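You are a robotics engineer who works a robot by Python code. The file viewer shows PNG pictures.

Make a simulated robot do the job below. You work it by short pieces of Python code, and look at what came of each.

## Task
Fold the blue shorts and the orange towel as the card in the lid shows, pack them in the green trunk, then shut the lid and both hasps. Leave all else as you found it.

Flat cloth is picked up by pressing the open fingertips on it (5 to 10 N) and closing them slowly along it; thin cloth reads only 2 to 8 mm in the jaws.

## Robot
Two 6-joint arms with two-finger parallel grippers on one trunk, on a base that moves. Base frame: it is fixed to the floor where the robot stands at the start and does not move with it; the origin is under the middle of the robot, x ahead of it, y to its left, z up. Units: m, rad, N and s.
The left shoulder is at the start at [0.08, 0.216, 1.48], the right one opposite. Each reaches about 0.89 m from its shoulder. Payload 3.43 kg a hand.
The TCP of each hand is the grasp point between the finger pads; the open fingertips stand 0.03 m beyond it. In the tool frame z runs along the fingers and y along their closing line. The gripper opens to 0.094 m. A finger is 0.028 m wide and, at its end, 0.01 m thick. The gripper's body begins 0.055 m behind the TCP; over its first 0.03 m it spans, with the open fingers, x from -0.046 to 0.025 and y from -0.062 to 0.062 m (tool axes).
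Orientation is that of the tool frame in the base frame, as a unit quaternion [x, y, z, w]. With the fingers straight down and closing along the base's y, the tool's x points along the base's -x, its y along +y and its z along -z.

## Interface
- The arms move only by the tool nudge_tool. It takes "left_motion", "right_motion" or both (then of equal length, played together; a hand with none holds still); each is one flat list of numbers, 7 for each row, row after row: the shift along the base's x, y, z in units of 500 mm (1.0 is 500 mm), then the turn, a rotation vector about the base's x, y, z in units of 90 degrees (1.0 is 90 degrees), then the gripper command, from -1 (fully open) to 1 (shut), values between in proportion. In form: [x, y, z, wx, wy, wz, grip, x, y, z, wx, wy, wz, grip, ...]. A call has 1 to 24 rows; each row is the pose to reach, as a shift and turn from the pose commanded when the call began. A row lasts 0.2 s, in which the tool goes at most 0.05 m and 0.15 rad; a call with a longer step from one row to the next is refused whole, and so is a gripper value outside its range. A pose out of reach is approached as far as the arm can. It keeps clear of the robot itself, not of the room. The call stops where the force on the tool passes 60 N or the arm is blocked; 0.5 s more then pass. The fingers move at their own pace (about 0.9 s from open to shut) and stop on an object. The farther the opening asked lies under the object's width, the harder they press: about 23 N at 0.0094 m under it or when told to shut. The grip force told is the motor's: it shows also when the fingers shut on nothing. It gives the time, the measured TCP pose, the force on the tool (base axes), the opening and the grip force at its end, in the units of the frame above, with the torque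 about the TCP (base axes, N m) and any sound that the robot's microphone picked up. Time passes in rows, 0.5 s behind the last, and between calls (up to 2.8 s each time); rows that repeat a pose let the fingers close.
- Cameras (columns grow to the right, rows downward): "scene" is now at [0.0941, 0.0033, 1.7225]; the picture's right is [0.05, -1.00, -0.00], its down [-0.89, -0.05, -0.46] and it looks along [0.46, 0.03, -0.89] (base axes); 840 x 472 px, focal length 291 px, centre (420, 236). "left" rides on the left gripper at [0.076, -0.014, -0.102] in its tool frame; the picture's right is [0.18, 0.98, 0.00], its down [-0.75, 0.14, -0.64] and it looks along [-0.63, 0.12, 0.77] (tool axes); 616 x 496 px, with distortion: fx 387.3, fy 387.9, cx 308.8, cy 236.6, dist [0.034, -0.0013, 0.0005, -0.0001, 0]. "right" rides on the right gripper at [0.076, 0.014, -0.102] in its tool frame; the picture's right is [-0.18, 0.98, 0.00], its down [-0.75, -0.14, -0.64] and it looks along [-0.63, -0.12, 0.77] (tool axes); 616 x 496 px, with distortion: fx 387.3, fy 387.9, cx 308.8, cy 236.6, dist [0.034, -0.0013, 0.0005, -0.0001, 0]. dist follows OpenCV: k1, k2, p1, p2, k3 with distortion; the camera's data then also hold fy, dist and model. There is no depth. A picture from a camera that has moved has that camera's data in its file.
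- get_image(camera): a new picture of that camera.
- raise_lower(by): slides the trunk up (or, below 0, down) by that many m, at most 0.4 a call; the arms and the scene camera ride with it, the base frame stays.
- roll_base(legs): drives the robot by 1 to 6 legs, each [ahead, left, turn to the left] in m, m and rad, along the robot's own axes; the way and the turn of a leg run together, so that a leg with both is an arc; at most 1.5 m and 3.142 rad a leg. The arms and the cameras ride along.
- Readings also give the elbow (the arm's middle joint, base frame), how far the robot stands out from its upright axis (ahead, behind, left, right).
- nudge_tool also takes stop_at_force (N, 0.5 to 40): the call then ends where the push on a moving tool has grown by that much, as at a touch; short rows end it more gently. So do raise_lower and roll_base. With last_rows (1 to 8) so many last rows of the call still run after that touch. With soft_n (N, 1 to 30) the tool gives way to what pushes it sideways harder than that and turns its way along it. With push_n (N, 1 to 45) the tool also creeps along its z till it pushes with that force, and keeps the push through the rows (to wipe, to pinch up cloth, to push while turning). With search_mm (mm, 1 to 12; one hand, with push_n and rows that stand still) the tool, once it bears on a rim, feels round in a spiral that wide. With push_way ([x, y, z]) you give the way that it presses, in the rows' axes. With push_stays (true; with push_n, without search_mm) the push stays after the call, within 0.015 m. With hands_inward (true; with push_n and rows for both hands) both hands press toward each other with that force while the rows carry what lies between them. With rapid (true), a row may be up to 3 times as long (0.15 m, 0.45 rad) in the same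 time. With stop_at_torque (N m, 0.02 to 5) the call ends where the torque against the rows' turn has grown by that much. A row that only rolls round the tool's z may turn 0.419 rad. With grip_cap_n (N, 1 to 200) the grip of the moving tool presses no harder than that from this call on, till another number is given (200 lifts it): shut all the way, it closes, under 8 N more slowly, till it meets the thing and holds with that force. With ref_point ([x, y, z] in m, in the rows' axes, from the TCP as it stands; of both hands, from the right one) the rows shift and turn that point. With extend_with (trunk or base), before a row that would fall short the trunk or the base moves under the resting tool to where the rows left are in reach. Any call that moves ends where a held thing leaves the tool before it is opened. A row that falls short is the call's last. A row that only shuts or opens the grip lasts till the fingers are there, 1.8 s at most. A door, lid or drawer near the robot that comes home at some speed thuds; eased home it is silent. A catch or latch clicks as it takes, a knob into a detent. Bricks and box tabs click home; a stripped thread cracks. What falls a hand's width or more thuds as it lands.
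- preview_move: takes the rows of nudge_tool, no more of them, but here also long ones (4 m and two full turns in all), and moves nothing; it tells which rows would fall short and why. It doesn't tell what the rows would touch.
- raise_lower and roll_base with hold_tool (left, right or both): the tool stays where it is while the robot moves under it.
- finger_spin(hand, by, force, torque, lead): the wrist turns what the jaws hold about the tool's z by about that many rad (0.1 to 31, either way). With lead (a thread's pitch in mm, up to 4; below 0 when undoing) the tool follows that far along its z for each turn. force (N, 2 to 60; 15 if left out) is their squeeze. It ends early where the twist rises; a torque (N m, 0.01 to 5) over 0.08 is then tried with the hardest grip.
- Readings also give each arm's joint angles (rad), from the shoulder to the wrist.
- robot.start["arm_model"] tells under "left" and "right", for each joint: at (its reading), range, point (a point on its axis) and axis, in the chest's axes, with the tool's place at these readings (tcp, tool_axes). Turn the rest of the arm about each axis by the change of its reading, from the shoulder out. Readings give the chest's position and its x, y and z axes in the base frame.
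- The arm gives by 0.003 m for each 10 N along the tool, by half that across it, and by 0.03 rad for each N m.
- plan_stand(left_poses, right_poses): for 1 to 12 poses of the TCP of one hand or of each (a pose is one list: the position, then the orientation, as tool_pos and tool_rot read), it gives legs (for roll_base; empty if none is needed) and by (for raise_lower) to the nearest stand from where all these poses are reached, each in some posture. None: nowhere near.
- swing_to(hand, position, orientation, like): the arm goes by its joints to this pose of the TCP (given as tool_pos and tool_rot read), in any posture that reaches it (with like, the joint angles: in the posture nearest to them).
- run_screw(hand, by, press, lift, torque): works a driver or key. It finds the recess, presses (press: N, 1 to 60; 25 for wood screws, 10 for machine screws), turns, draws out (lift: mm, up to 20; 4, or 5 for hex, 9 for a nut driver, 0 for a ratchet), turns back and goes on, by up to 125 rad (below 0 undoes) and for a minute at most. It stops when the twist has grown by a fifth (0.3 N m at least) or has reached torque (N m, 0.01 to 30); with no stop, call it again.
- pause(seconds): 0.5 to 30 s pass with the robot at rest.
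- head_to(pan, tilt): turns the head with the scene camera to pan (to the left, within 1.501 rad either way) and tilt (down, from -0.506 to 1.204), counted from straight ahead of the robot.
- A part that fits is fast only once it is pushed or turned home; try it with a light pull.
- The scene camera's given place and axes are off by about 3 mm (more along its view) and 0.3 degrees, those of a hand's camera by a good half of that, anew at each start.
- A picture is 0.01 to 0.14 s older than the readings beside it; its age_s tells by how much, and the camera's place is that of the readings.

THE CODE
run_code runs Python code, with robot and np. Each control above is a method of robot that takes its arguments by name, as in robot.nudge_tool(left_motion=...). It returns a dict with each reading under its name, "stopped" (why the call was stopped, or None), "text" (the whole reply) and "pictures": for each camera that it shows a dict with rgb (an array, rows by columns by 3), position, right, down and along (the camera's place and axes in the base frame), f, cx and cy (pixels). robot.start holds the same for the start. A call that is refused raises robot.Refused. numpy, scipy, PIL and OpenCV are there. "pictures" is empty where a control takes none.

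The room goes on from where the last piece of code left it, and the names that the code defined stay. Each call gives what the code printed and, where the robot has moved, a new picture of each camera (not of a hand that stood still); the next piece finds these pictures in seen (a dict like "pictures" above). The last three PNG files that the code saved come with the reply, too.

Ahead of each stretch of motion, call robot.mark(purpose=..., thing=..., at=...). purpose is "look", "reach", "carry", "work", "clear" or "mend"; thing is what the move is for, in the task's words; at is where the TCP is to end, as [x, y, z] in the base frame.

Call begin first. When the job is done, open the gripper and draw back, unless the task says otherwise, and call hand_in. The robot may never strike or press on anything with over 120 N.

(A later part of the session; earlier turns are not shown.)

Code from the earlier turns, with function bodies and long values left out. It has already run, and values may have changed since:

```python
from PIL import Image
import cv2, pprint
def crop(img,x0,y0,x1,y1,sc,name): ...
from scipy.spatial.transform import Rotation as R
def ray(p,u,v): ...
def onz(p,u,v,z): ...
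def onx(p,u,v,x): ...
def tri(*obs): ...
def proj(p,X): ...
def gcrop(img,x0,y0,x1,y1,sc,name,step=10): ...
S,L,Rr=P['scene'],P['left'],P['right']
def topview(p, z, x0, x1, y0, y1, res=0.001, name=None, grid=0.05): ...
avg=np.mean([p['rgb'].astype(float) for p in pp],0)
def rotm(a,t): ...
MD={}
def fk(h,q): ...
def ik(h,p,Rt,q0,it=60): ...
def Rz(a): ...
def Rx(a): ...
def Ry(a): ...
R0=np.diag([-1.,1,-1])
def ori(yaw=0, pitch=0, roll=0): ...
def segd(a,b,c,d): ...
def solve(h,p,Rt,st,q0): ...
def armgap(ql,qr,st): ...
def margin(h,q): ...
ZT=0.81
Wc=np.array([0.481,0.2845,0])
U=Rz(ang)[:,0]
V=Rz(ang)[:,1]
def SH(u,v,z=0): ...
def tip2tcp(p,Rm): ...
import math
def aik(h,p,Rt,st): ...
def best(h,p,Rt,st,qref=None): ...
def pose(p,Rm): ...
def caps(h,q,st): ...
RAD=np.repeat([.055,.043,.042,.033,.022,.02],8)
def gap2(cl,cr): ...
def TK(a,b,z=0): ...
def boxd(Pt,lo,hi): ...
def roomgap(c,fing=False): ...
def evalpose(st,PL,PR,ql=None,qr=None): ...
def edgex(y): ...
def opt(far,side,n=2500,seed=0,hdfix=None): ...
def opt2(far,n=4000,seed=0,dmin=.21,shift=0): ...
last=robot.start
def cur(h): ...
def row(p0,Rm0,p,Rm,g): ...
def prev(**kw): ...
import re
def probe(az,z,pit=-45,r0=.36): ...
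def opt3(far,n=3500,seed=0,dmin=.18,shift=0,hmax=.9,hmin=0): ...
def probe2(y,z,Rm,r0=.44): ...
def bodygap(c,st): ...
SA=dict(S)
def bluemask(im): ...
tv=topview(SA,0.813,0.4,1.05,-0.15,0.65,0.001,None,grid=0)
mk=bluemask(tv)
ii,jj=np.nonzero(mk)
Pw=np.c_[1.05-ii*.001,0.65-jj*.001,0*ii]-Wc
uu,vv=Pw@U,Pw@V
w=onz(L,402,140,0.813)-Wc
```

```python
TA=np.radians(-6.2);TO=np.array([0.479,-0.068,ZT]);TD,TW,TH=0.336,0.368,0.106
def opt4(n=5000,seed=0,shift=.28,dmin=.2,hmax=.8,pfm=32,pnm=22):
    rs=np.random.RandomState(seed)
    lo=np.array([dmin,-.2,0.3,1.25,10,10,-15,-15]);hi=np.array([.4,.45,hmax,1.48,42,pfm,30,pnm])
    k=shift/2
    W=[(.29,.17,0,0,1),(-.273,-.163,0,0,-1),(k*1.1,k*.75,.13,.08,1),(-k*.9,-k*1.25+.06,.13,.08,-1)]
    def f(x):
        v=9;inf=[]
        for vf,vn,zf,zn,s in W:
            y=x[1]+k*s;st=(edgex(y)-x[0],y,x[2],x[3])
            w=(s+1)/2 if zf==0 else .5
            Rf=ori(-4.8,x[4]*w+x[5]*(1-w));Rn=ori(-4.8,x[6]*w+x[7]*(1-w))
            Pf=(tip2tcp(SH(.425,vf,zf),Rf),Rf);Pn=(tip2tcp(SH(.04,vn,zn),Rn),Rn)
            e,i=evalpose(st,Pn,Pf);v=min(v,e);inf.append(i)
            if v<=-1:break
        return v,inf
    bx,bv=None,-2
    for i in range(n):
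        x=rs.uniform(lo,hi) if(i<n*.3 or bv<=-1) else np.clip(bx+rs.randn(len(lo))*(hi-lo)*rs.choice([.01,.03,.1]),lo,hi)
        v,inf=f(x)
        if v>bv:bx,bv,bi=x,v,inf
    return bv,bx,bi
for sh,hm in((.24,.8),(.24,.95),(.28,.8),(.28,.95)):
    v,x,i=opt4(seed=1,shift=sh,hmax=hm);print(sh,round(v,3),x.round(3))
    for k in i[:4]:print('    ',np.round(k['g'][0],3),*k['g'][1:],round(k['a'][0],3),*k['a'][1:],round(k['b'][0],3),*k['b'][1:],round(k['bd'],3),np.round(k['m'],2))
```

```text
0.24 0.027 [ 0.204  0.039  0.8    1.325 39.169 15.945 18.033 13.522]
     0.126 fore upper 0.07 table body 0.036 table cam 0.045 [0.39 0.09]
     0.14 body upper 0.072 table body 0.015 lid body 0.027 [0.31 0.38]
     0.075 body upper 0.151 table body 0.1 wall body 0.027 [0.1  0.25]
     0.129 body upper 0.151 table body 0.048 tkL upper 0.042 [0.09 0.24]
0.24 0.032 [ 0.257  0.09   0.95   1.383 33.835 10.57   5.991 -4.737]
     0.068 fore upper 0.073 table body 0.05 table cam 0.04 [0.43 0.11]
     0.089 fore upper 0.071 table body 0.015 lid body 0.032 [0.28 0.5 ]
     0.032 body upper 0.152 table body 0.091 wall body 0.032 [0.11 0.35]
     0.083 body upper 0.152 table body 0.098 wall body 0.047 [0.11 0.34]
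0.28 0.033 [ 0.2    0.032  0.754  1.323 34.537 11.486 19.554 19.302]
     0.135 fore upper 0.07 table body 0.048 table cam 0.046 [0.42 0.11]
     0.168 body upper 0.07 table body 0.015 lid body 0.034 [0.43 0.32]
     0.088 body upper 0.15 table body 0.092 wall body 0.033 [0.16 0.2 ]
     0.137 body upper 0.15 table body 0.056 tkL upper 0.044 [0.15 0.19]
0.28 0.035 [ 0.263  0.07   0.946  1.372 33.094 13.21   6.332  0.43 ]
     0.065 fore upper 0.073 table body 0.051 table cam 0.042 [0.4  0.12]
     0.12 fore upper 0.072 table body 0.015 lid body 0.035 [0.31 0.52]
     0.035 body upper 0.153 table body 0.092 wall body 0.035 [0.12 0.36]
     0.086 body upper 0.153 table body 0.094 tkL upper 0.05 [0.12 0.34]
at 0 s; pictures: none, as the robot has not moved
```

```python
from scipy.spatial.transform import Slerp
from scipy.interpolate import PchipInterpolator
GRIP={'left':-1.,'right':-1.}
def gcmd(w):return float(np.clip(1-2*w/0.094,-1,1))
def stand():
    c=last['chest position'];a=np.array(last['chest axes']);return (c[0],c[1],math.atan2(a[0][1],a[0][0]),c[2])
def show(r,keys=None):
    s='t=%.1f stopped=%s st=%s'%(r['time'],r['stopped'],np.round(stand(),3))
    for h in('left','right'):
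        s+='\n %s p=%s z=%s F=%s w=%.4f gf=%.1f'%(h[0],np.array(r[h+'_tool_pos']),cur(h)[1][:,2].round(2),r[h+'_wrist_force'],r[h+'_gripper_width'],r[h+'_gripper_force'])
    print(s)
    ex=[l for l in r['text'].split('\n') if not re.match(r'(time|left_|right_|trunk travel|robot x|stands out|chest |head pan)',l)]
    if ex:print(' |'.join(ex))
def upd(r,quiet=False):
    global last
    last=r
    if not quiet:show(r)
    return r
def plan(W,vmax=.04,wmax=.12,ease=True,minrows=1):
    """W: {hand:[(p,R,g),...]} same number of waypoints; smooth path from the present pose"""
    K=len(next(iter(W.values())));tr={}
    for h,ws in W.items():
        p0,R0_=cur(h);ps=[p0];Rs=[R0_];gs=[GRIP[h]]
        for p,Rm,g in ws:
            ps.append(ps[-1] if p is None else np.array(p,float));Rs.append(Rs[-1] if Rm is None else Rm);gs.append(gs[-1] if g is None else g)
        tr[h]=(np.array(ps),R.from_matrix(np.array(Rs)),np.array(gs))
    seg=np.full(K,1e-3)
    for ps,Rs,gs in tr.values():
        seg=np.maximum(seg,np.maximum(np.linalg.norm(np.diff(ps,axis=0),axis=1)/vmax,(Rs[1:]*Rs[:-1].inv()).magnitude()/wmax))
    T=np.r_[0,np.cumsum(seg)];d=np.linspace(0,T[-1],400);dense={};sp=np.full(399,1e-6)
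    for h,(ps,Rs,gs) in tr.items():
        pp=PchipInterpolator(T,ps)(d) if K>1 else ps[0]+np.outer(d/T[-1],ps[1]-ps[0]);rr=Slerp(T,Rs)(np.clip(d,0,T[-1]))
        sp=np.maximum(sp,np.maximum(np.linalg.norm(np.diff(pp,axis=0),axis=1)/vmax,(rr[1:]*rr[:-1].inv()).magnitude()/wmax));dense[h]=(pp,rr,np.interp(d,T,gs))
    cs=np.r_[0,np.cumsum(sp)];n=max(minrows,int(np.ceil(cs[-1]+(1.4 if ease else 0))))
    w=np.ones(n)
    if ease and n>=3:w[0]=.5;w[-1]=.35;w[-2]=min(w[-2],.75)
    s=np.cumsum(w)/w.sum()*cs[-1];idx=np.interp(s,cs,np.arange(400))
    out={}
    for h,(pp,rr,gg) in dense.items():
        sl=Slerp(np.arange(400),rr)
        out[h]=[(np.array([np.interp(i,np.arange(400),pp[:,k]) for k in range(3)]),sl(min(i,399)).as_matrix(),float(np.interp(i,np.arange(400),gg))) for i in idx]
    return out
def flat(rows):
    a={}
    for h,rs in rows.items():
        p0,Rm0=cur(h);a[h+'_motion']=[float(x) for p,Rm,g in rs for x in row(p0,Rm0,p,Rm,g)]
    return a
def check(rows,st=None,pv=True):
    st=st or stand();q={h:np.array(last[h+'_joint angles']) for h in MD};n=len(next(iter(rows.values())))
    wr={'left':(9,),'right':(9,)};g=(9,);mg={'left':9,'right':9};jump=0
    for i in range(n):
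        c={}
        for h in MD:
            if h in rows:
                qq,m=best(h,rows[h][i][0],rows[h][i][1],st,q[h]);mg[h]=min(mg[h],m)
                if qq is not None:jump=max(jump,np.abs(qq-q[h]).max());q[h]=qq
            c[h]=caps(h,q[h],st);wr[h]=min(wr[h],roomgap(c[h])+(i,))
        g=min(g,gap2(c['left'],c['right'])+(i,))
    f=lambda t:(round(float(t[0]),3),)+tuple(map(str,t[1:]))
    print('rows',n,'room L',f(wr['left']),'R',f(wr['right']),'arms',f(g),'margin',{k:round(float(v),2) for k,v in mg.items()},'jump',round(jump,2))
    if pv:
        k=int(np.ceil(n/24));sub={h:(r[::-1][::k])[::-1] for h,r in rows.items()}
        print('preview:',robot.preview_move(**flat(sub))['text'])
def run(rows,quiet=False,**kw):
    n=len(next(iter(rows.values())));k=int(np.ceil(n/24));m=int(np.ceil(n/k))
    for i in range(0,n,m):
        part={h:r[i:i+m] for h,r in rows.items()}
        r=robot.nudge_tool(**flat(part),**kw)
        for h in part:GRIP[h]=part[h][-1][2]
        upd(r,quiet or (i+m<n and not r['stopped']))
        if r['stopped']:break
    return r
def rel(p,Rm,stA,stB):
    """pose that stands to stand B as (p,Rm) stands to stand A"""
    oa=np.array([stA[0],stA[1],stA[3]]);ob=np.array([stB[0],stB[1],stB[3]]);Q=Rz(stB[2]-stA[2])
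    return Q@(np.array(p)-oa)+ob,Q@Rm
stA=(edgex(-.105)-.21,-.105,.8,1.33);stB=(edgex(.175)-.21,.175,.8,1.33)
RfA=ori(-4.8,20);RnA=ori(-4.8,15);RfB=ori(-4.8,34);RnB=ori(-4.8,17)
PfA=tip2tcp(SH(.425,-.273),RfA);PnA=tip2tcp(SH(.04,-.163),RnA)
st0=stand()
for nm,st,a,b in(('A',stA,(PnA,RnA),(PfA,RfA)),('B',stB,(tip2tcp(SH(.04,.17),RnB),RnB),(tip2tcp(SH(.425,.29),RfB),RfB)),
   ('A2',stA,(tip2tcp(SH(.04,-.115,.08),RnA),RnA),(tip2tcp(SH(.425,-.13,.13),ori(-4.8,27)),ori(-4.8,27)))):
    e,i=evalpose(st,a,b);print(nm,round(e,3),{k:v for k,v in i.items()})
    print(prev(left=[rel(*a,st,st0)],right=[rel(*b,st,st0)])['text'])
hovL=(PnA+[0,0.0,.09],RnA);hovR=(PfA+[-.04,.07,.09],RfA)
l0=rel(*hovL,stA,st0);r0=rel(*hovR,stA,st0);print(l0[0],r0[0])
G0=gcmd(.052)
rows=plan({'left':[(l0[0],l0[1],G0)],'right':[(r0[0],r0[1],G0)]});check(rows)
ql=best('left',*l0,st0)[0];qr=best('right',*r0,st0)[0]
for st in [(0,0,a,1.48) for a in np.linspace(0,.8,5)]+[(stA[0]*t,stA[1]*t,.8,1.48) for t in(.5,1)]+[stA]:
    print(np.round(st,2),roomgap(caps('left',ql,st),True),roomgap(caps('right',qr,st),True))
```

```text
A 0.032 {'g': (np.float64(0.15768356384207852), np.str_('body'), np.str_('upper')), 'a': (0.07122782529065655, 'table', np.str_('body')), 'b': (0.014624818557554167, 'lid', np.str_('body')), 'bd': 0.03156289641720465, 'm': (np.float64(0.3559176181867174), np.float64(0.46234544969326685)), 'ql': array([-0.7352, -0.0553,  0.    ,  1.9656,  0.0384, -1.6512, -0.1405]), 'qr': array([ 0.3473,  0.1755,  0.    ,  1.672 , -0.1758, -1.5448,  0.5141])}
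every row is in reach
B 0.041 {'g': (np.float64(0.1212074021390106), np.str_('fore'), np.str_('upper')), 'a': (0.07056019484642675, 'table', np.str_('body')), 'b': (0.049078887823904814, 'table', np.str_('cam')), 'bd': 0.041230735174493965, 'm': (np.float64(0.3904917522264788), np.float64(0.1368793535618118)), 'ql': array([-0.5817, -0.0241,  0.    ,  1.9249,  0.0872, -1.6166, -0.2856]), 'qr': array([-0.1216,  0.775 ,  0.    ,  0.6194, -0.5538, -1.1147,  1.1834])}
every row is in reach
A2 0.028 {'g': (np.float64(0.12599852563971484), np.str_('body'), np.str_('upper')), 'a': (0.15124184894815076, 'table', np.str_('body')), 'b': (0.05053682875790668, 'tkL', np.str_('upper')), 'bd': 0.04069301918793995, 'm': (np.float64(0.0948054184773981), np.float64(0.2518879342575888)), 'ql': array([-0.5948,  0.0505,  0.    ,  2.1142,  0.0784, -1.9123, -0.2534]), 'qr': array([ 0.0626,  0.4554,  0.    ,  1.6453, -0.3448, -1.7552,  0.6978])}
every row is in reach
[ 0.3576 -0.0459  1.0786] [ 0.5375 -0.3339  1.0778]
rows 10 room L (0.122, 'tkF', 'body', '0') R (0.155, 'tkF', 'body', '0') arms (0.112, 'body', 'fore', '9') margin {'left': 0.06, 'right': 0.01} jump 0.14
preview: every row is in reach
[0.   0.   0.   1.48] (0.17598547406859347, 'tkF', np.str_('fing')) (0.15499385192967136, 'tkF', np.str_('fing'))
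[0.   0.   0.2  1.48] (0.194476613600521, 'tkF', np.str_('fing')) (0.15540580838241677, 'lid', np.str_('body'))
[0.   0.   0.4  1.48] (0.23933327992934014, 'tkF', np.str_('fing')) (0.13346494408164855, 'tkL', np.str_('fing'))
[0.   0.   0.6  1.48] (0.2983136686896778, 'tkF', np.str_('fing')) (0.16913781370189712, 'tkL', np.str_('fing'))
[0.   0.   0.8  1.48] (0.3520326548070204, 'table', np.str_('body')) (0.22846444825827406, 'tkF', np.str_('upper'))
[ 0.11 -0.05  0.8   1.48] (0.27730577838770964, 'tkF', np.str_('fing')) (0.16001531232727806, 'lid', np.str_('body'))
[ 0.22 -0.1   0.8   1.48] (0.22318171498672063, 'tkF', np.str_('fing')) (0.07980920249778306, 'lid', np.str_('body'))
[ 0.22 -0.1   0.8   1.33] (0.1397671121674618, 'tkF', np.str_('body')) (0.029957395897831758, 'tkL', np.str_('upper'))
at 0 s; pictures: scene
```

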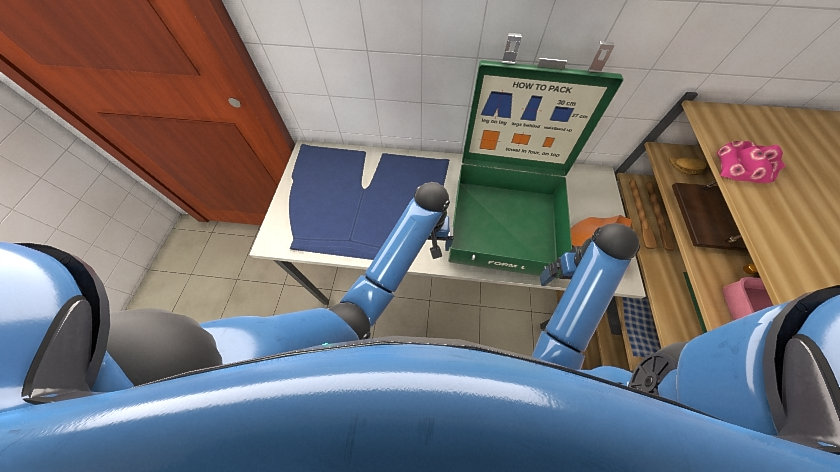

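```python
def mark(purpose,thing,at):robot.mark(purpose=purpose,thing=thing,at=[round(float(x),3) for x in at])
mark('reach','blue shorts',PfA)
run(rows)
d=Rz(-.8)@np.array([stA[0],stA[1],0])
upd(robot.roll_base(legs=[[0,0,.8],[float(d[0]),float(d[1]),0]]))
print(last['robot x, y, heading'],last['stands out'])
```

```text
t=3.2 stopped=None st=[ 0.   -0.    0.    1.48]
 l p=[ 0.3577 -0.0463  1.0786] z=[ 0.17 -0.2  -0.97] F=[-0.8, 0.8, -0.3] w=0.0511 gf=0.1
 r p=[ 0.5375 -0.3335  1.0781] z=[ 0.22 -0.26 -0.94] F=[0.2, -1.3, 0.9] w=0.0511 gf=0.1
left joints allow a turn about the tool's z of: [2.793, -3.142] |right joints allow a turn about the tool's z of: [2.269, -3.491]
t=8.4 stopped=stopped in leg 1: the robot was blocked (the scanner: something stands in the base's way); the commanded pose is now the measured one st=[ 0.    -0.     0.288  1.48 ]
 l p=[0.3562 0.0574 1.0786] z=[ 0.22 -0.14 -0.97] F=[-1.0, 0.5, -0.3] w=0.0511 gf=0.0
 r p=[ 0.6102 -0.1668  1.078 ] z=[ 0.28 -0.19 -0.94] F=[0.4, -1.4, 1.0] w=0.0511 gf=0.0
stops so far: 1 |stopped in leg 1: the robot was blocked (the scanner: something stands in the base's way); the commanded pose is now the measured one
[0.0004, 0.002, 0.292] [0.58, 0.36, 0.34, 0.37]
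at 8 s; pictures: scene, right, left
```

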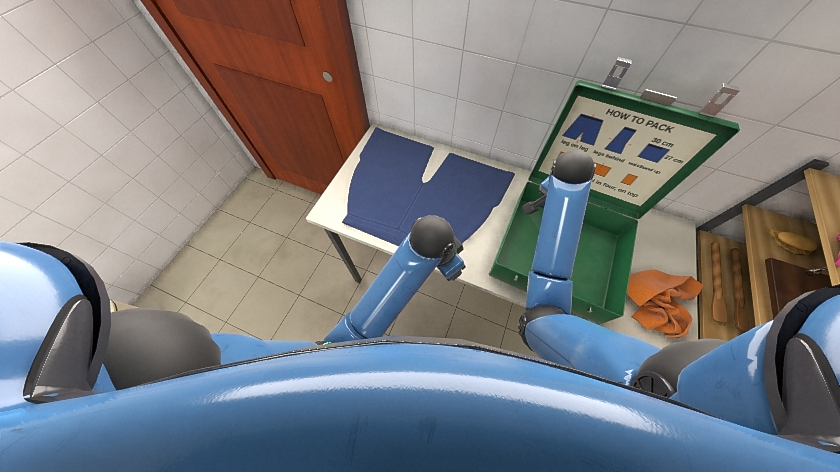

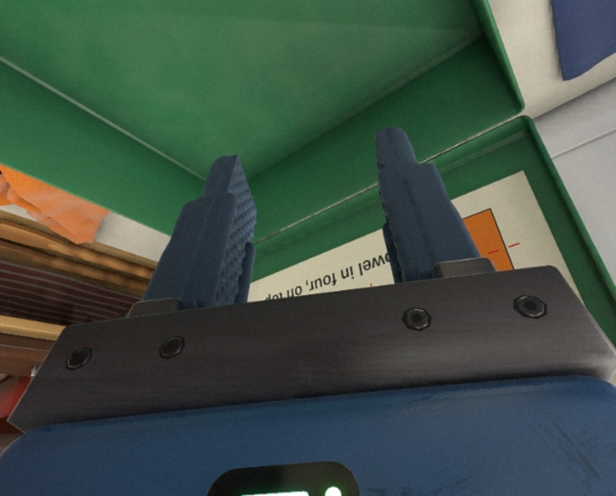

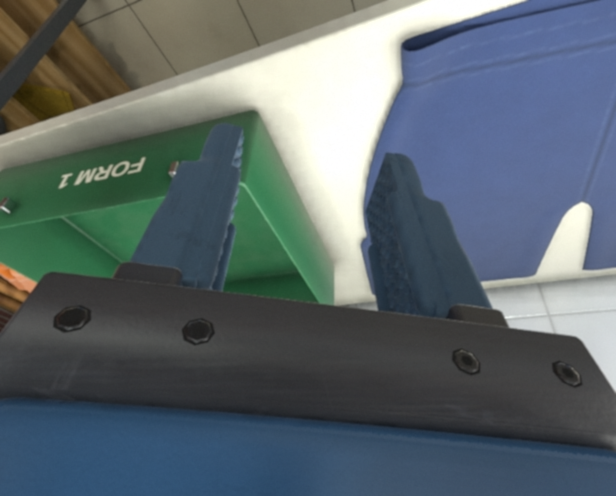

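```python
S1=seen['scene'];L1p=seen['left'];R1p=seen['right']
print(last['text'])
mark('look','floor beside the base',cur('left')[0])
r=upd(robot.head_to(pan=1.5,tilt=0.9),True);pl=r['pictures'].get('scene') or robot.get_image(camera='scene')['pictures']['scene']
Image.fromarray(pl['rgb']).resize((1260,708)).save('l.png')
```

```text
time: 8.4
left_tool_pos: [0.3562, 0.0574, 1.0786]
left_tool_rot: [0.29, 0.948, -0.037, 0.126]
left_wrist_force: [-1.0, 0.5, -0.3]
left_wrist_torque: [-0.05, -0.08, -0.1]
left_gripper_width: 0.0511
left_gripper_force: 0.0
left_joint angles: [-0.738, 0.038, 0.0, 2.166, 0.035, -1.943, -0.126]
left_elbow: [0.061, 0.207, 1.119]
right_tool_pos: [0.6102, -0.1668, 1.078]
right_tool_rot: [0.289, 0.941, -0.05, 0.166]
right_wrist_force: [0.4, -1.4, 1.0]
right_wrist_torque: [0.1, 0.01, 0.2]
right_gripper_width: 0.0511
right_gripper_force: 0.0
right_joint angles: [0.154, 0.253, 0.0, 1.861, -0.237, -1.843, 0.635]
right_elbow: [0.264, -0.167, 1.138]
trunk travel left (down, up): [-0.811, 0.029]
robot x, y, heading: [0.0004, 0.002, 0.292]
stands out: [0.58, 0.36, 0.34, 0.37]
chest position: [0.0003, -0.0001, 1.4796]
chest axes: [[0.9587, 0.2845, -0.0002], [-0.2845, 0.9587, 0.0001], [0.0002, 0.0, 1.0]]
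head pan, tilt: [0.054, 1.089]
stops so far: 1
stopped in leg 1: the robot was blocked (the scanner: something stands in the base's way); the commanded pose is now the measured one
at 10 s; pictures: scene, l.png
```

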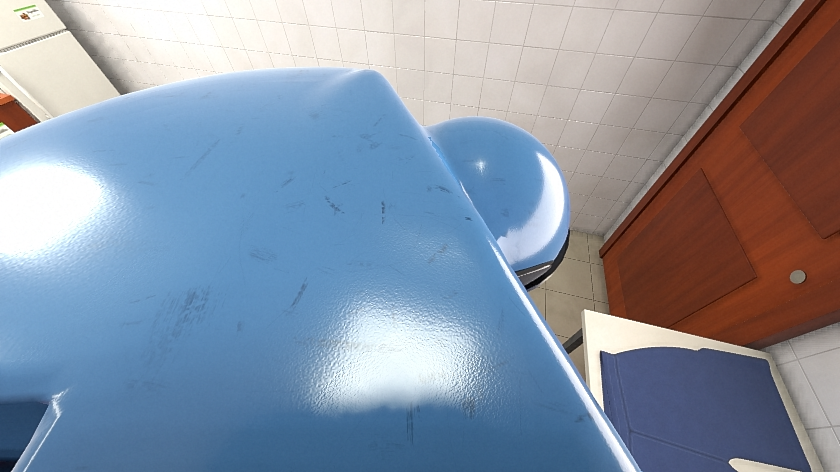

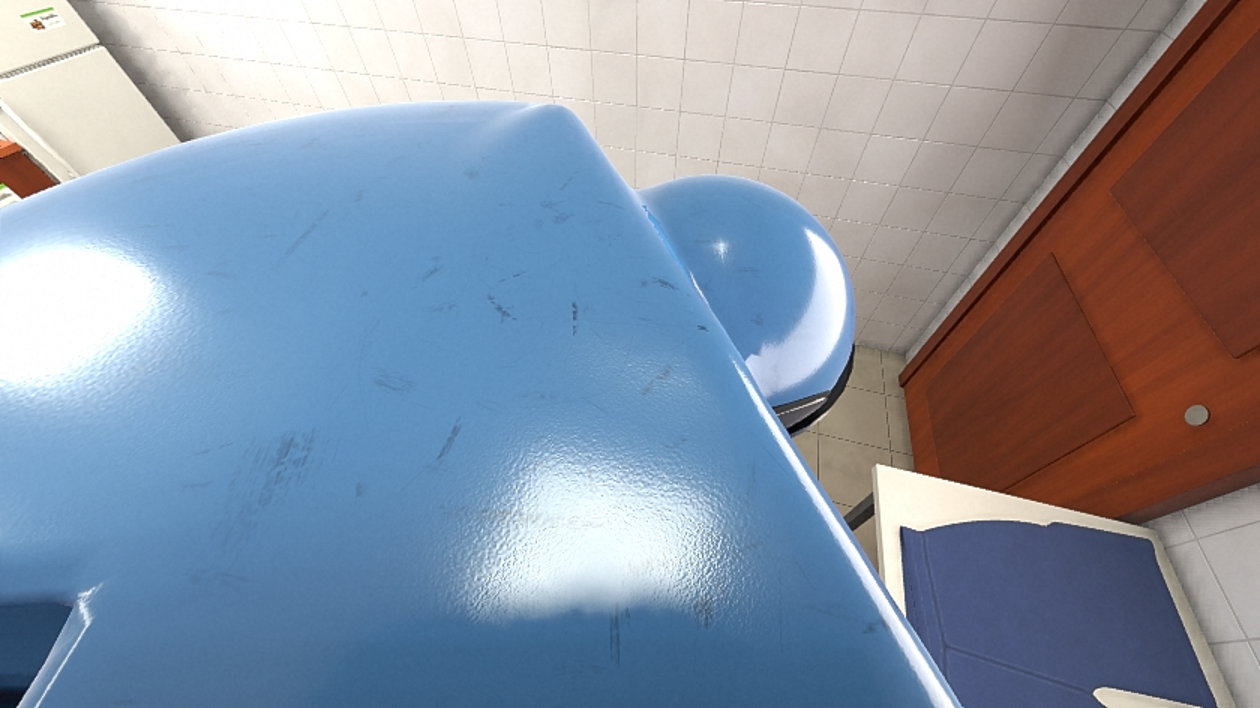

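```python
r=upd(robot.head_to(pan=-0.15,tilt=1.0),True)
st=stand()
def ps(**kw):
    r=robot.plan_stand(**kw)
    if r['legs'] is None:return None
    x,y,h=stand()[:3]
    for a,l,t in r['legs']:
        d=Rz(h)@np.array([a,l,0]);x+=d[0];y+=d[1];h+=t
    return round(x,2),round(y,2),round(h,2),r['by']
for p in ([0.0,0.0,0.9],[-.15,0,.9],[-.3,0,.9],[-.5,0,.9],[-.7,0,.9],[-.9,0.2,.9],[-.9,.6,.9],[-.6,1.0,.9],[0,1.4,.9],[.5,1.5,.9],[.9,1.2,.9],[1.1,.9,.9],[1.0,.2,.84],[1.1,.2,.84],[1.2,.2,.84],[1.0,-.3,1.0],[.3,-.7,1.0],[-.3,-.7,1.0]):
    print(p,ps(left_poses=[pose(p,R0)]))
print(onz(S1,118,305,0),onz(S1,135,303,0),onz(S,541,325,0))
```

```text
[0.0, 0.0, 0.9] (np.float64(0.06), np.float64(-0.22), 0.55, 0.0)
[-0.15, 0, 0.9] None
[-0.3, 0, 0.9] None
[-0.5, 0, 0.9] (np.float64(0.06), np.float64(-0.22), 1.34, 0.0)
[-0.7, 0, 0.9] (np.float64(-0.02), np.float64(0.07), 1.86, -0.1)
[-0.9, 0.2, 0.9] None
[-0.9, 0.6, 0.9] None
[-0.6, 1.0, 0.9] (np.float64(-0.08), np.float64(0.52), 0.81, -0.1)
[0, 1.4, 0.9] (np.float64(0.02), np.float64(0.71), 0.29, -0.1)
[0.5, 1.5, 0.9] (np.float64(0.29), np.float64(0.87), 0.29, -0.1)
[0.9, 1.2, 0.9] (np.float64(0.51), np.float64(0.93), 0.29, 0.0)
[1.1, 0.9, 0.9] (np.float64(0.65), np.float64(0.97), 0.03, -0.1)
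[1.0, 0.2, 0.84] (np.float64(0.29), np.float64(0.09), -1.28, -0.2)
[1.1, 0.2, 0.84] (np.float64(0.29), np.float64(0.09), -1.28, -0.3)
[1.2, 0.2, 0.84] None
[1.0, -0.3, 1.0] (np.float64(0.25), np.float64(-0.32), -0.76, -0.1)
[0.3, -0.7, 1.0] (np.float64(0.11), np.float64(-0.36), -0.76, 0.0)
[-0.3, -0.7, 1.0] None
[-0.1042  1.8689  0.    ] [-0.0607  1.7827  0.    ] [ 0.4523 -0.6756  0.    ]
at 12 s; pictures: scene
```

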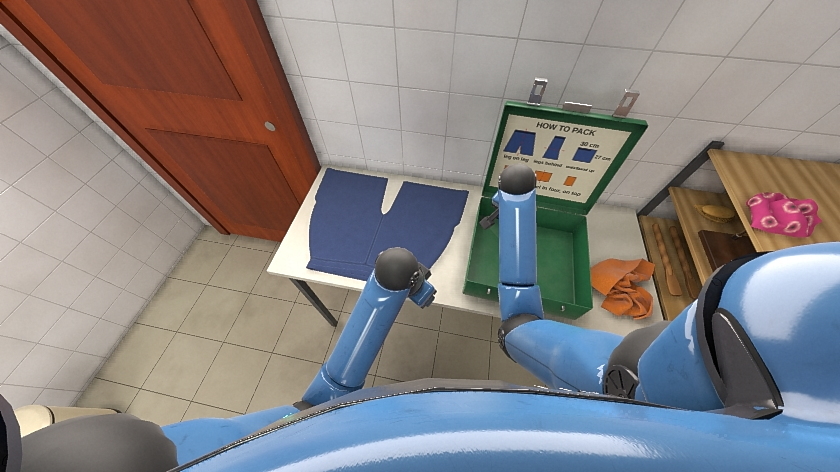

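```python
mark('reach','blue shorts',PfA)
s0=stand()
upd(robot.roll_base(legs=[[0.12,-0.05,0.32]]))
s1=stand();print(Rz(-s0[2])@np.array([s1[0]-s0[0],s1[1]-s0[1],0]),s1[2]-s0[2],last['robot x, y, heading'])
```

```text
t=14.4 stopped=None st=[0.124 0.004 0.603 1.48 ]
 l p=[0.446  0.1694 1.0795] z=[ 0.25 -0.07 -0.97] F=[-1.4, -0.1, -1.0] w=0.0511 gf=0.0
 r p=[0.757  0.0349 1.0796] z=[ 0.33 -0.09 -0.94] F=[1.3, -0.8, -0.9] w=0.0511 gf=0.1
stops so far: 1
[ 0.1203 -0.0312  0.    ] 0.31497326137275405 [0.1243, 0.004, 0.605]
at 14 s; pictures: scene, right, left
```

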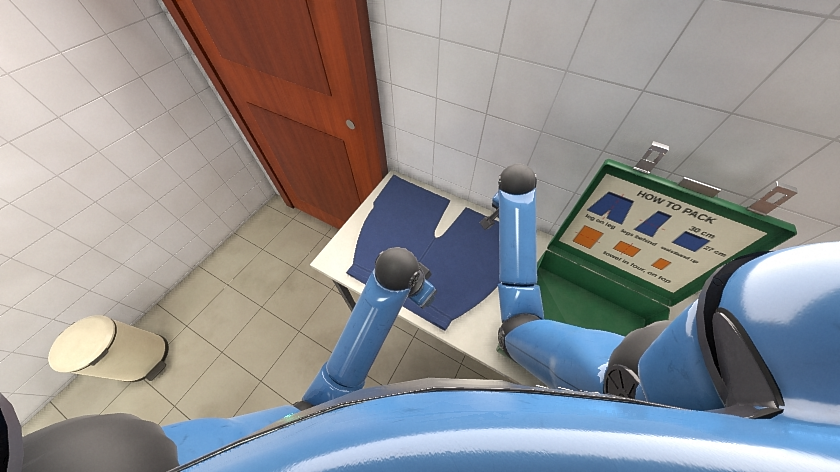

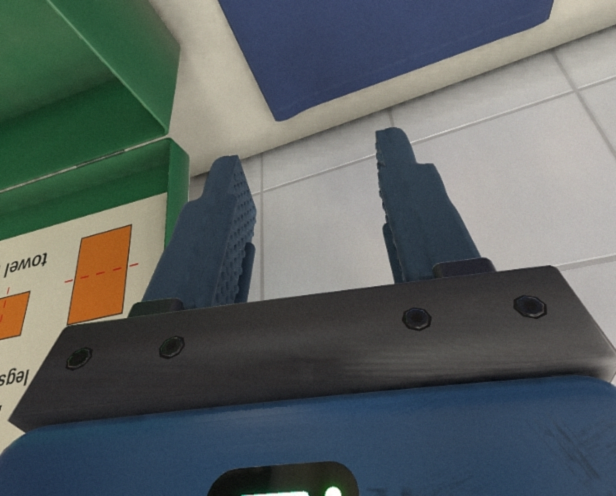

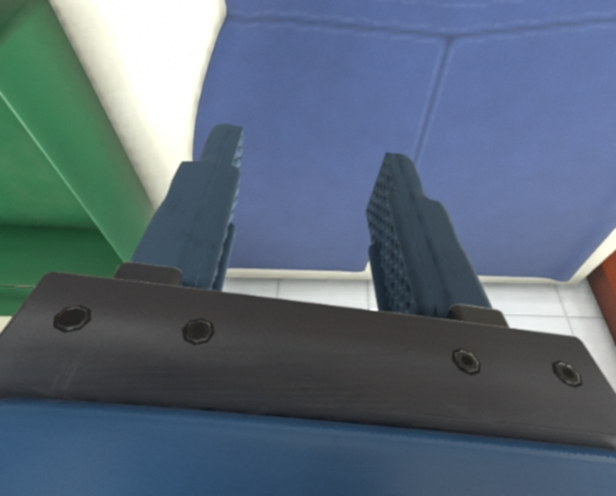

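```python
S2,L2p,R2p=seen['scene'],seen['left'],seen['right']
print('hem corner',tri((R2p,276,121),(R1p,563,80),(S,448.5,159)))
print('waist R',tri((L,436,90),(L1p,402,42)))
print('seam T',tri((L2p,449,38),(S,350,239.5)))
print('crotch',tri((L1p,583,202),(S,364,189)))
print('trunk BL top',tri((R2p,169,134),(R1p,523,110),(S,461,164.5)))
print('lid BL rim',tri((R2p,170,139),(R1p,528,117)))
def legto(st):
    s=stand();th=st[2]-s[2];d=(Rz(-s[2])@np.array([st[0]-s[0],st[1]-s[1],0]))[:2]
    if abs(th)>1e-3:
        Vm=np.array([[math.sin(th),-(1-math.cos(th))],[1-math.cos(th),math.sin(th)]])/th;d=np.linalg.solve(Vm,d)
    return [float(d[0]),float(d[1]),float(th)]
def simleg(leg,dz=0):
    s=stand();w=(9,)
    for t in np.linspace(0,1,11):
        th=leg[2]*t;d=np.array(leg[:2])*t
        if abs(th)>1e-4:d=np.array([[math.sin(th),-(1-math.cos(th))],[1-math.cos(th),math.sin(th)]])/th@d
        d=Rz(s[2])@np.r_[d,0];st=(s[0]+d[0],s[1]+d[1],s[2]+th,s[3]+dz*t)
        for h in MD:w=min(w,roomgap(caps(h,np.array(last[h+'_joint angles']),st),True)+(h,t))
    return w
leg=legto(stA);print(leg,simleg(leg))
```

```text
hem corner (array([ 0.9367, -0.0744,  0.8076]), [0.0019265204674722986, 0.004455981375952072, 0.006117412700142396])
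waist R (array([0.4637, 0.0898, 0.8093]), [0.0010129400127402504, 0.0010129400127402355])
seam T (array([0.5631, 0.2864, 0.7668]), [0.0011985862289086832, 0.001198586228908722])
crotch (array([0.7632, 0.2573, 0.8096]), [0.0002936543337306335, 0.00029365433373061044])
trunk BL top (array([ 0.8205, -0.1107,  0.9108]), [0.0023185986506941243, 0.004179575374317668, 0.005607576518579603])
lid BL rim (array([ 0.8261, -0.1138,  0.9148]), [0.0011223116900076335, 0.001122311690007557])
[0.0007072140968996703, -0.1438107649939248, 0.19654871987998812] (0.07611537715988793, 'lid', np.str_('body'), 'right', np.float64(0.7000000000000001))
at 14 s; pictures: none, as the robot has not moved
```

```python
upd(robot.roll_base(legs=[leg]))
print(simleg([0,0,0],-.13))
if not last['stopped']: upd(robot.raise_lower(by=-0.13))
```

```text
t=16.1 stopped=None st=[ 0.218 -0.1    0.806  1.48 ]
 l p=[0.5001 0.1254 1.0786] z=[ 0.26 -0.02 -0.97] F=[-2.5, -1.1, 0.3] w=0.0511 gf=0.0
 r p=[0.8318 0.0562 1.0788] z=[ 0.34 -0.03 -0.94] F=[1.1, -1.6, 0.5] w=0.0511 gf=0.0
stops so far: 1
(0.04453759262851304, 'tkL', np.str_('upper'), 'right', np.float64(1.0))
t=18.2 stopped=None st=[ 0.221 -0.102  0.805  1.35 ]
 l p=[0.502  0.1234 0.9493] z=[ 0.26 -0.02 -0.97] F=[-1.4, 0.6, 1.0] w=0.0511 gf=0.0
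 r p=[0.8335 0.0542 0.9489] z=[ 0.34 -0.03 -0.94] F=[-0.7, -1.8, -0.6] w=0.0511 gf=0.0
stops so far: 1
at 18 s; pictures: scene, right, left
```

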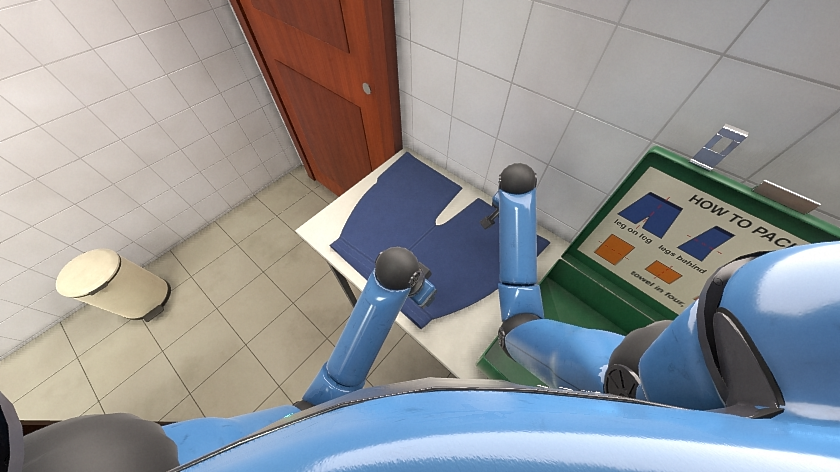

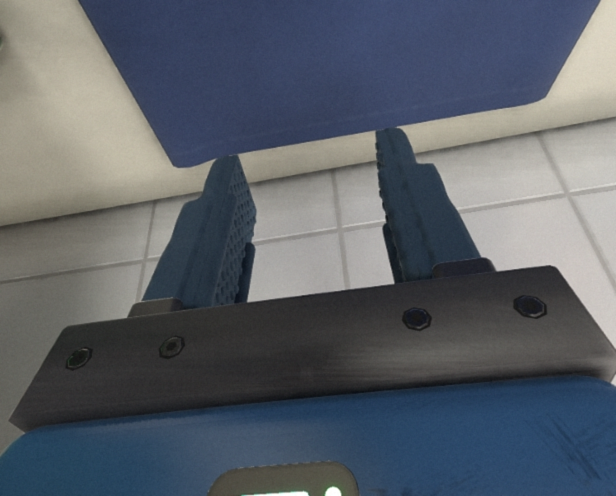

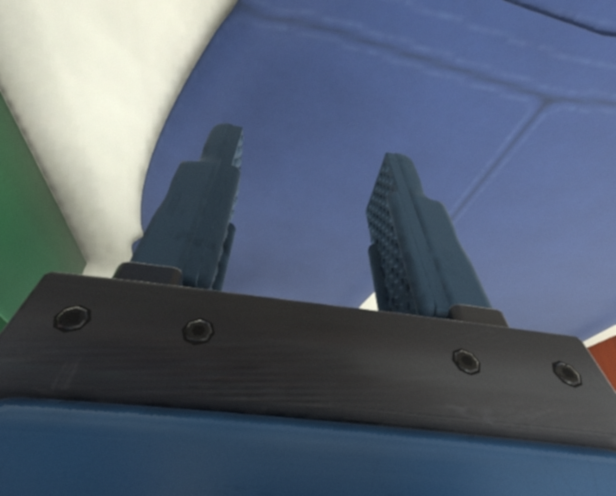

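```python
S3,L3p,R3p=seen['scene'],seen['left'],seen['right']
print('hem corner',tri((R2p,276,121),(R3p,176,168)),tri((R2p,550,22),(R3p,544,98)))
print('seam T',tri((L2p,449,38),(L3p,546,100)))
def tvm(p,z,x0,x1,y0,y1,res,marks=(),grid=.05):
    im=topview(p,z,x0,x1,y0,y1,res,None,grid)
    for m in marks:
        cv2.circle(im,(int((y1-m[1])/res),int((x1-m[0])/res)),4,(255,0,0),-1)
    return im
mk=[SH(.425,-.273+s*.026) for s in(1,-1)]+[SH(.04,-.163+s*.026) for s in(1,-1)]+[SH(.472,-.311),SH(0,-.195),SH(.283,0),SH(.472,.311),SH(0,.195)]
a=tvm(R3p,.81,.7,1.0,-.15,.25,.0006,mk);b=tvm(L3p,.81,.42,.72,-.05,.35,.0006,mk)
Image.fromarray(np.hstack([a,b])).save('a.png')
Image.fromarray(tvm(S3,.81,.4,1.05,-.15,.65,.001,mk)).save('b.png')
```

```text
hem corner (array([ 0.9436, -0.0788,  0.8018]), [0.0006769218509176871, 0.000676921850917643]) (array([0.9756, 0.2113, 0.7911]), [0.0014836772591438883, 0.001483677259144052])
seam T (array([0.5414, 0.2754, 0.8046]), [0.00012289249048601212, 0.00012289249048612103])
Traceback (most recent call last):
  File "code27", line 12, in <module>
    Image.fromarray(np.hstack([a,b])).save('a.png')
                    ~~~~~~~~~^^^^^^^
ValueError: all the input array dimensions except for the concatenation axis must match exactly, but along dimension 0, the array at index 0 has size 501 and the array at index 1 has size 500
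at 18 s; pictures: none, as the robot has not moved
```

```python
def hs(ims,name):
    H=max(i.shape[0] for i in ims);Image.fromarray(np.hstack([np.pad(i,((0,H-i.shape[0]),(0,4),(0,0))) for i in ims])).save(name)
a=tvm(R3p,.805,.7,1.0,-.15,.25,.0006,mk);b=tvm(L3p,.805,.42,.72,-.05,.35,.0006,mk)
hs([a,b],'a.png')
Image.fromarray(tvm(S3,.805,.4,1.05,-.15,.65,.001,mk)).save('b.png')
```

```text
at 18 s; pictures: a.png, b.png
```

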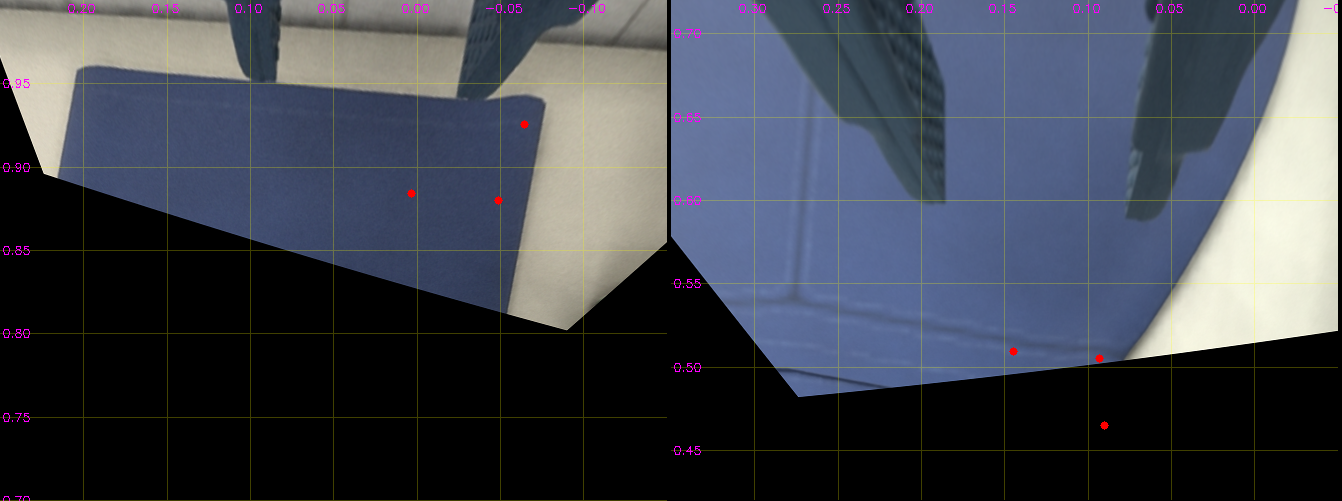

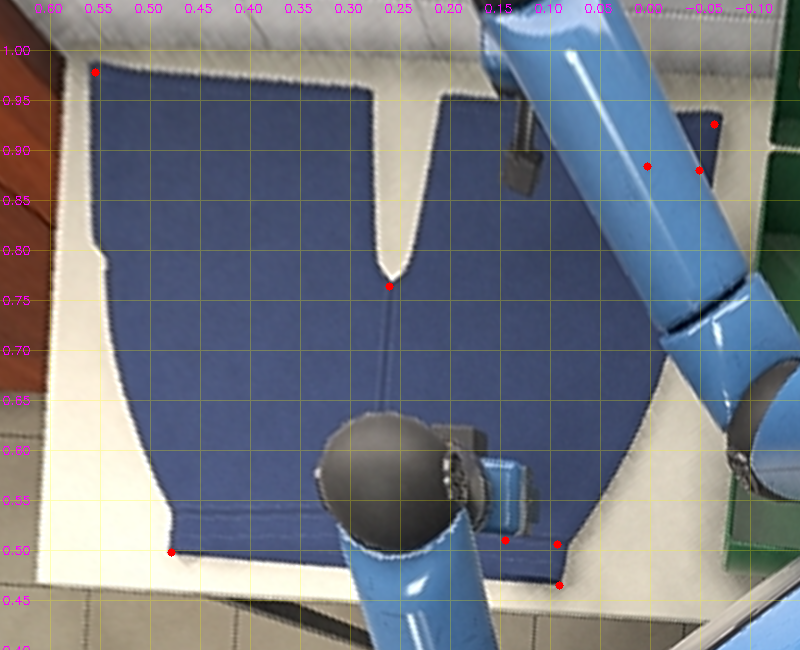

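```python
ZT=0.80;Wc=np.array([0.4825,0.285,0]);ang=np.radians(-5.0);U=Rz(ang)[:,0];V=Rz(ang)[:,1]
TO=np.array([0.483,-0.07,ZT]);TD,TW,TH=0.338,0.37,0.11
RfA=ori(-5,18);RnA=ori(-5,14)
PfA=tip2tcp(SH(.44,-.273,.018),RfA);PnA=tip2tcp(SH(.04,-.163,.017),RnA)
rows=plan({'left':[(PnA+[0,0,.04],RnA,None),(PnA,RnA,None)],'right':[(PfA+[-.005,.01,.045],RfA,None),(PfA,RfA,None)]},vmax=.03);check(rows)
mark('reach','blue shorts',PfA)
run(rows)
def still(hands,n,g=None):return {h:[(cur(h)[0],cur(h)[1],GRIP[h] if g is None else g)]*n for h in hands}
r=run(still(['left','right'],7),push_n=8,push_way=[0,0,-1])
```

```text
rows 7 room L (0.089, 'table', 'body', '6') R (0.016, 'lid', 'body', '6') arms (0.118, 'body', 'fore', '0') margin {'left': 0.08, 'right': 0.18} jump 0.07
preview: every row is in reach
t=20.4 stopped=None st=[ 0.221 -0.102  0.805  1.35 ]
 l p=[0.5008 0.1197 0.8459] z=[ 0.25 -0.02 -0.97] F=[-1.6, 0.4, -0.1] w=0.0511 gf=0.1
 r p=[ 0.8877 -0.0241  0.8457] z=[ 0.31 -0.03 -0.95] F=[-1.2, -0.9, 0.9] w=0.0511 gf=0.1
left joints allow a turn about the tool's z of: [2.793, -3.142] |right joints allow a turn about the tool's z of: [2.443, -3.491] |stops so far: 1
t=22.1 stopped=None st=[ 0.22  -0.103  0.805  1.35 ]
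 l p=[0.5005 0.1193 0.8353] z=[ 0.25 -0.02 -0.97] F=[-1.7, 1.7, 8.3] w=0.0511 gf=0.1
 r p=[ 0.8872 -0.024   0.8357] z=[ 0.31 -0.03 -0.95] F=[-1.5, -0.4, 5.2] w=0.0511 gf=0.0
left joints allow a turn about the tool's z of: [2.793, -3.142] |right joints allow a turn about the tool's z of: [2.443, -3.491] |stops so far: 1
at 22 s; pictures: scene, right, left
```

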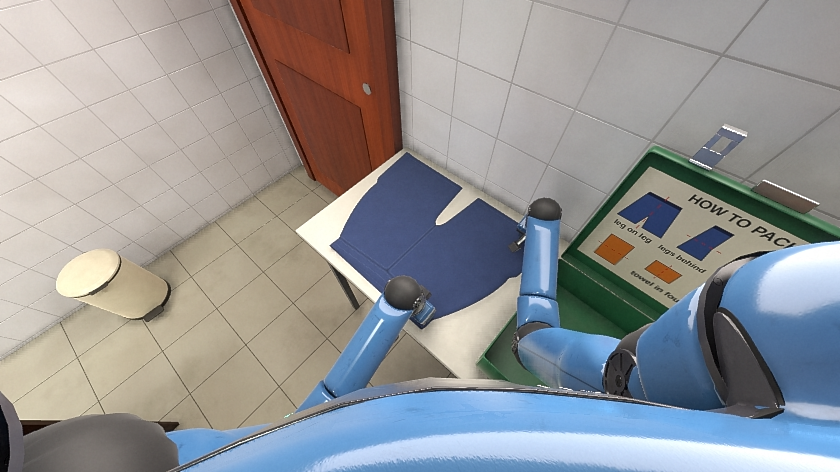

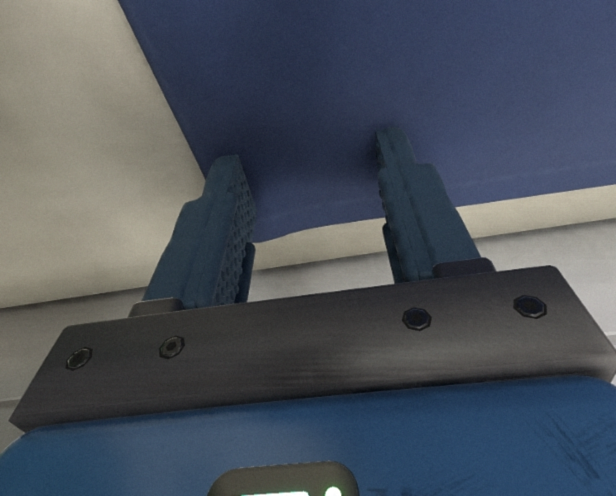

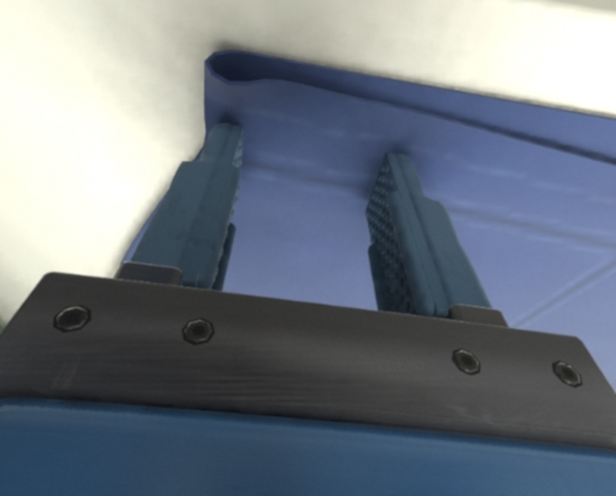

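```python
def pinchrows(shifts,w0,n=9,hold=3):
    rows={}
    for h,sv in shifts.items():
        p,Rm=cur(h);rs=[]
        for i in range(1,n+1):
            f=i/n;rs.append((p+np.array(sv)*f,Rm,gcmd(w0*(1-f))))
        rows[h]=rs+[(rs[-1][0],Rm,1.)]*hold
    return rows
mark('work','blue shorts',cur('right')[0]+V*.022)
r=run(pinchrows({'left':V*.022,'right':V*.022},.051),push_n=8,push_way=[0,0,-1])
```

```text
t=24.7 stopped=None st=[ 0.219 -0.104  0.805  1.35 ]
 l p=[0.5025 0.1401 0.8354] z=[ 0.25 -0.02 -0.97] F=[0.1, -2.1, 7.7] w=0.0074 gf=5.9
 r p=[ 0.8884 -0.0033  0.8353] z=[ 0.31 -0.03 -0.95] F=[-2.8, -4.5, 8.2] w=0.0062 gf=3.0
left joints allow a turn about the tool's z of: [2.793, -3.142] |right joints allow a turn about the tool's z of: [2.443, -3.491] |stops so far: 1
at 25 s; pictures: scene, right, left
```

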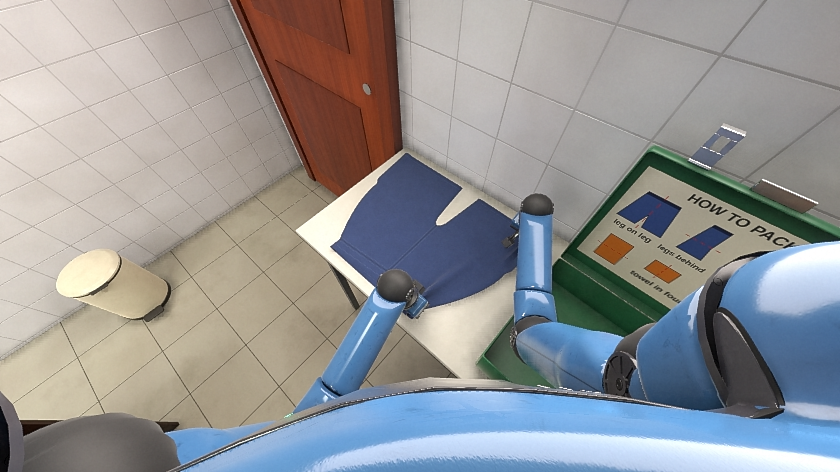

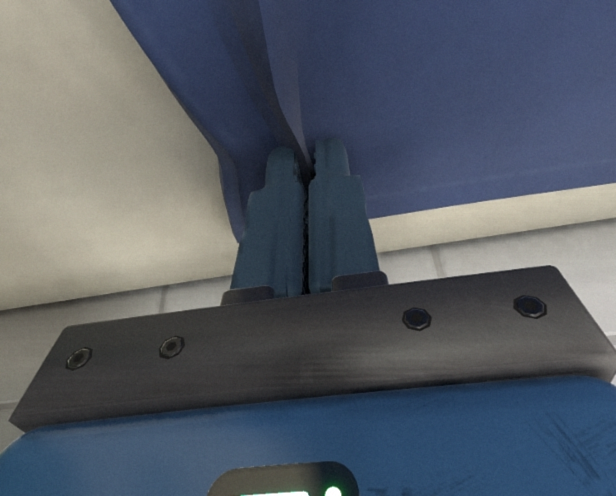

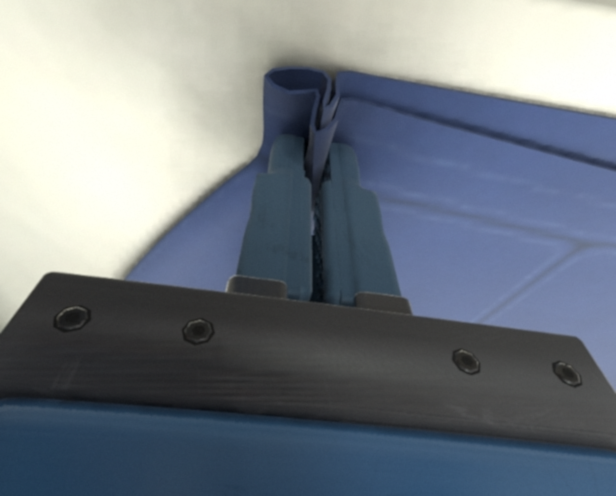

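```python
def T(u,v,z,Rm,g=None):return (tip2tcp(SH(u,v,z),Rm),Rm,g)
Rf=lambda p:ori(-5,p)
rows=plan({'left':[T(.04,-.139,.03,Rf(14)),T(.04,-.131,.048,Rf(15)),T(.04,-.12,.06,Rf(16))],
           'right':[T(.439,-.238,.06,Rf(20)),T(.44,-.195,.12,Rf(23)),T(.442,-.135,.155,Rf(26))]},vmax=.025);check(rows)
mark('work','blue shorts',rows['right'][-1][0])
r=run(rows)
```

```text
rows 10 room L (0.083, 'table', 'body', '0') R (0.038, 'lid', 'body', '0') arms (0.14, 'body', 'upper', '9') margin {'left': 0.27, 'right': 0.26} jump 0.05
preview: every row is in reach
t=27.9 stopped=None st=[ 0.221 -0.102  0.805  1.35 ]
 l p=[0.5037 0.1646 0.8855] z=[ 0.26 -0.03 -0.96] F=[-1.1, 0.5, -0.9] w=0.0070 gf=4.4
 r p=[0.8988 0.114  0.977 ] z=[ 0.44 -0.04 -0.9 ] F=[1.1, -2.5, -0.6] w=0.0023 gf=23.2
left joints allow a turn about the tool's z of: [2.618, -3.142] |right joints allow a turn about the tool's z of: [2.269, -3.665] |stops so far: 1
at 28 s; pictures: scene, right, left
```

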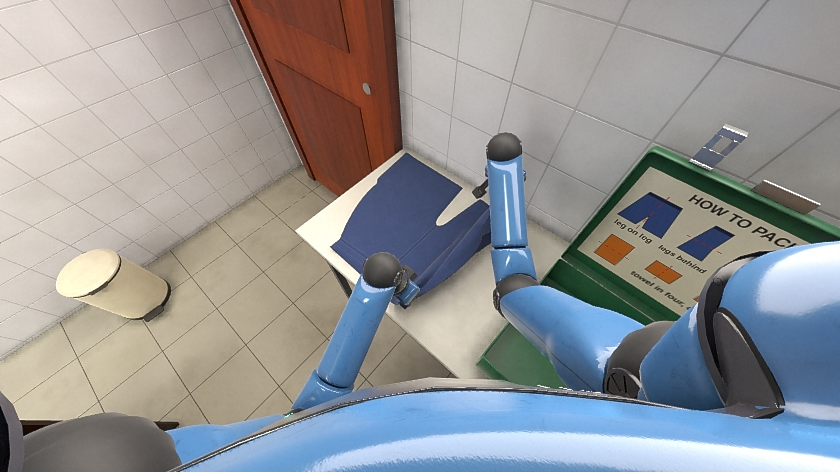

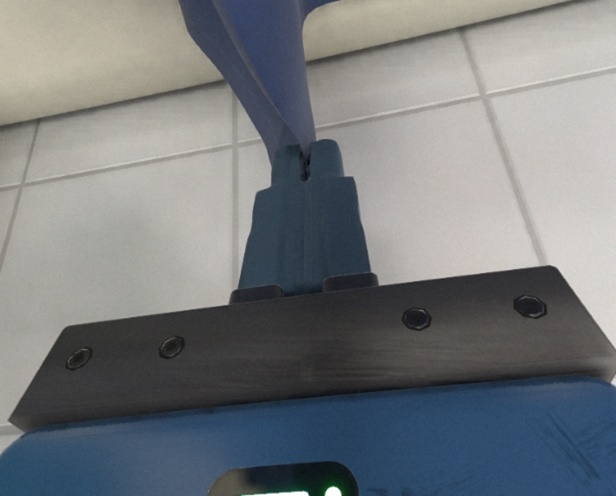

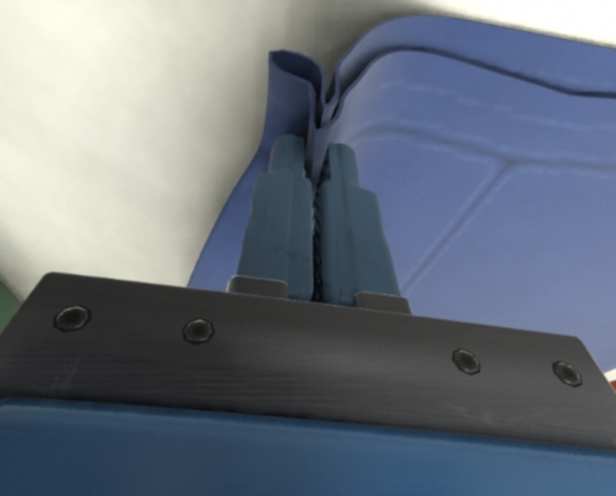

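```python
s=stand();tgt=(s[0]+V[0]*.24,s[1]+V[1]*.24,s[2]);leg=legto(tgt);print(leg,simleg(leg))
mark('work','blue shorts',cur('right')[0]+V*.24)
r=upd(robot.roll_base(legs=[leg]))
def uv(h):
    p,Rm=cur(h);t=p+.03*Rm[:,2];d=t-Wc;return np.array([d@U,d@V,t[2]-ZT])
print(uv('left'),uv('right'))
```

```text
[0.18684757008716915, 0.15062531511177135, 0.0] (0.06505592237723286, 'wall', np.str_('fing'), 'right', np.float64(1.0))
t=30.5 stopped=None st=[0.243 0.135 0.806 1.35 ]
 l p=[0.5244 0.403  0.8858] z=[ 0.27 -0.02 -0.96] F=[0.1, 0.4, -1.6] w=0.0070 gf=5.1
 r p=[0.9205 0.3532 0.9773] z=[ 0.44 -0.04 -0.9 ] F=[1.6, -3.0, 0.4] w=0.0023 gf=22.9
stops so far: 1
[0.0395 0.1212 0.0569] [0.4436 0.1062 0.1503]
at 31 s; pictures: scene, right, left
```

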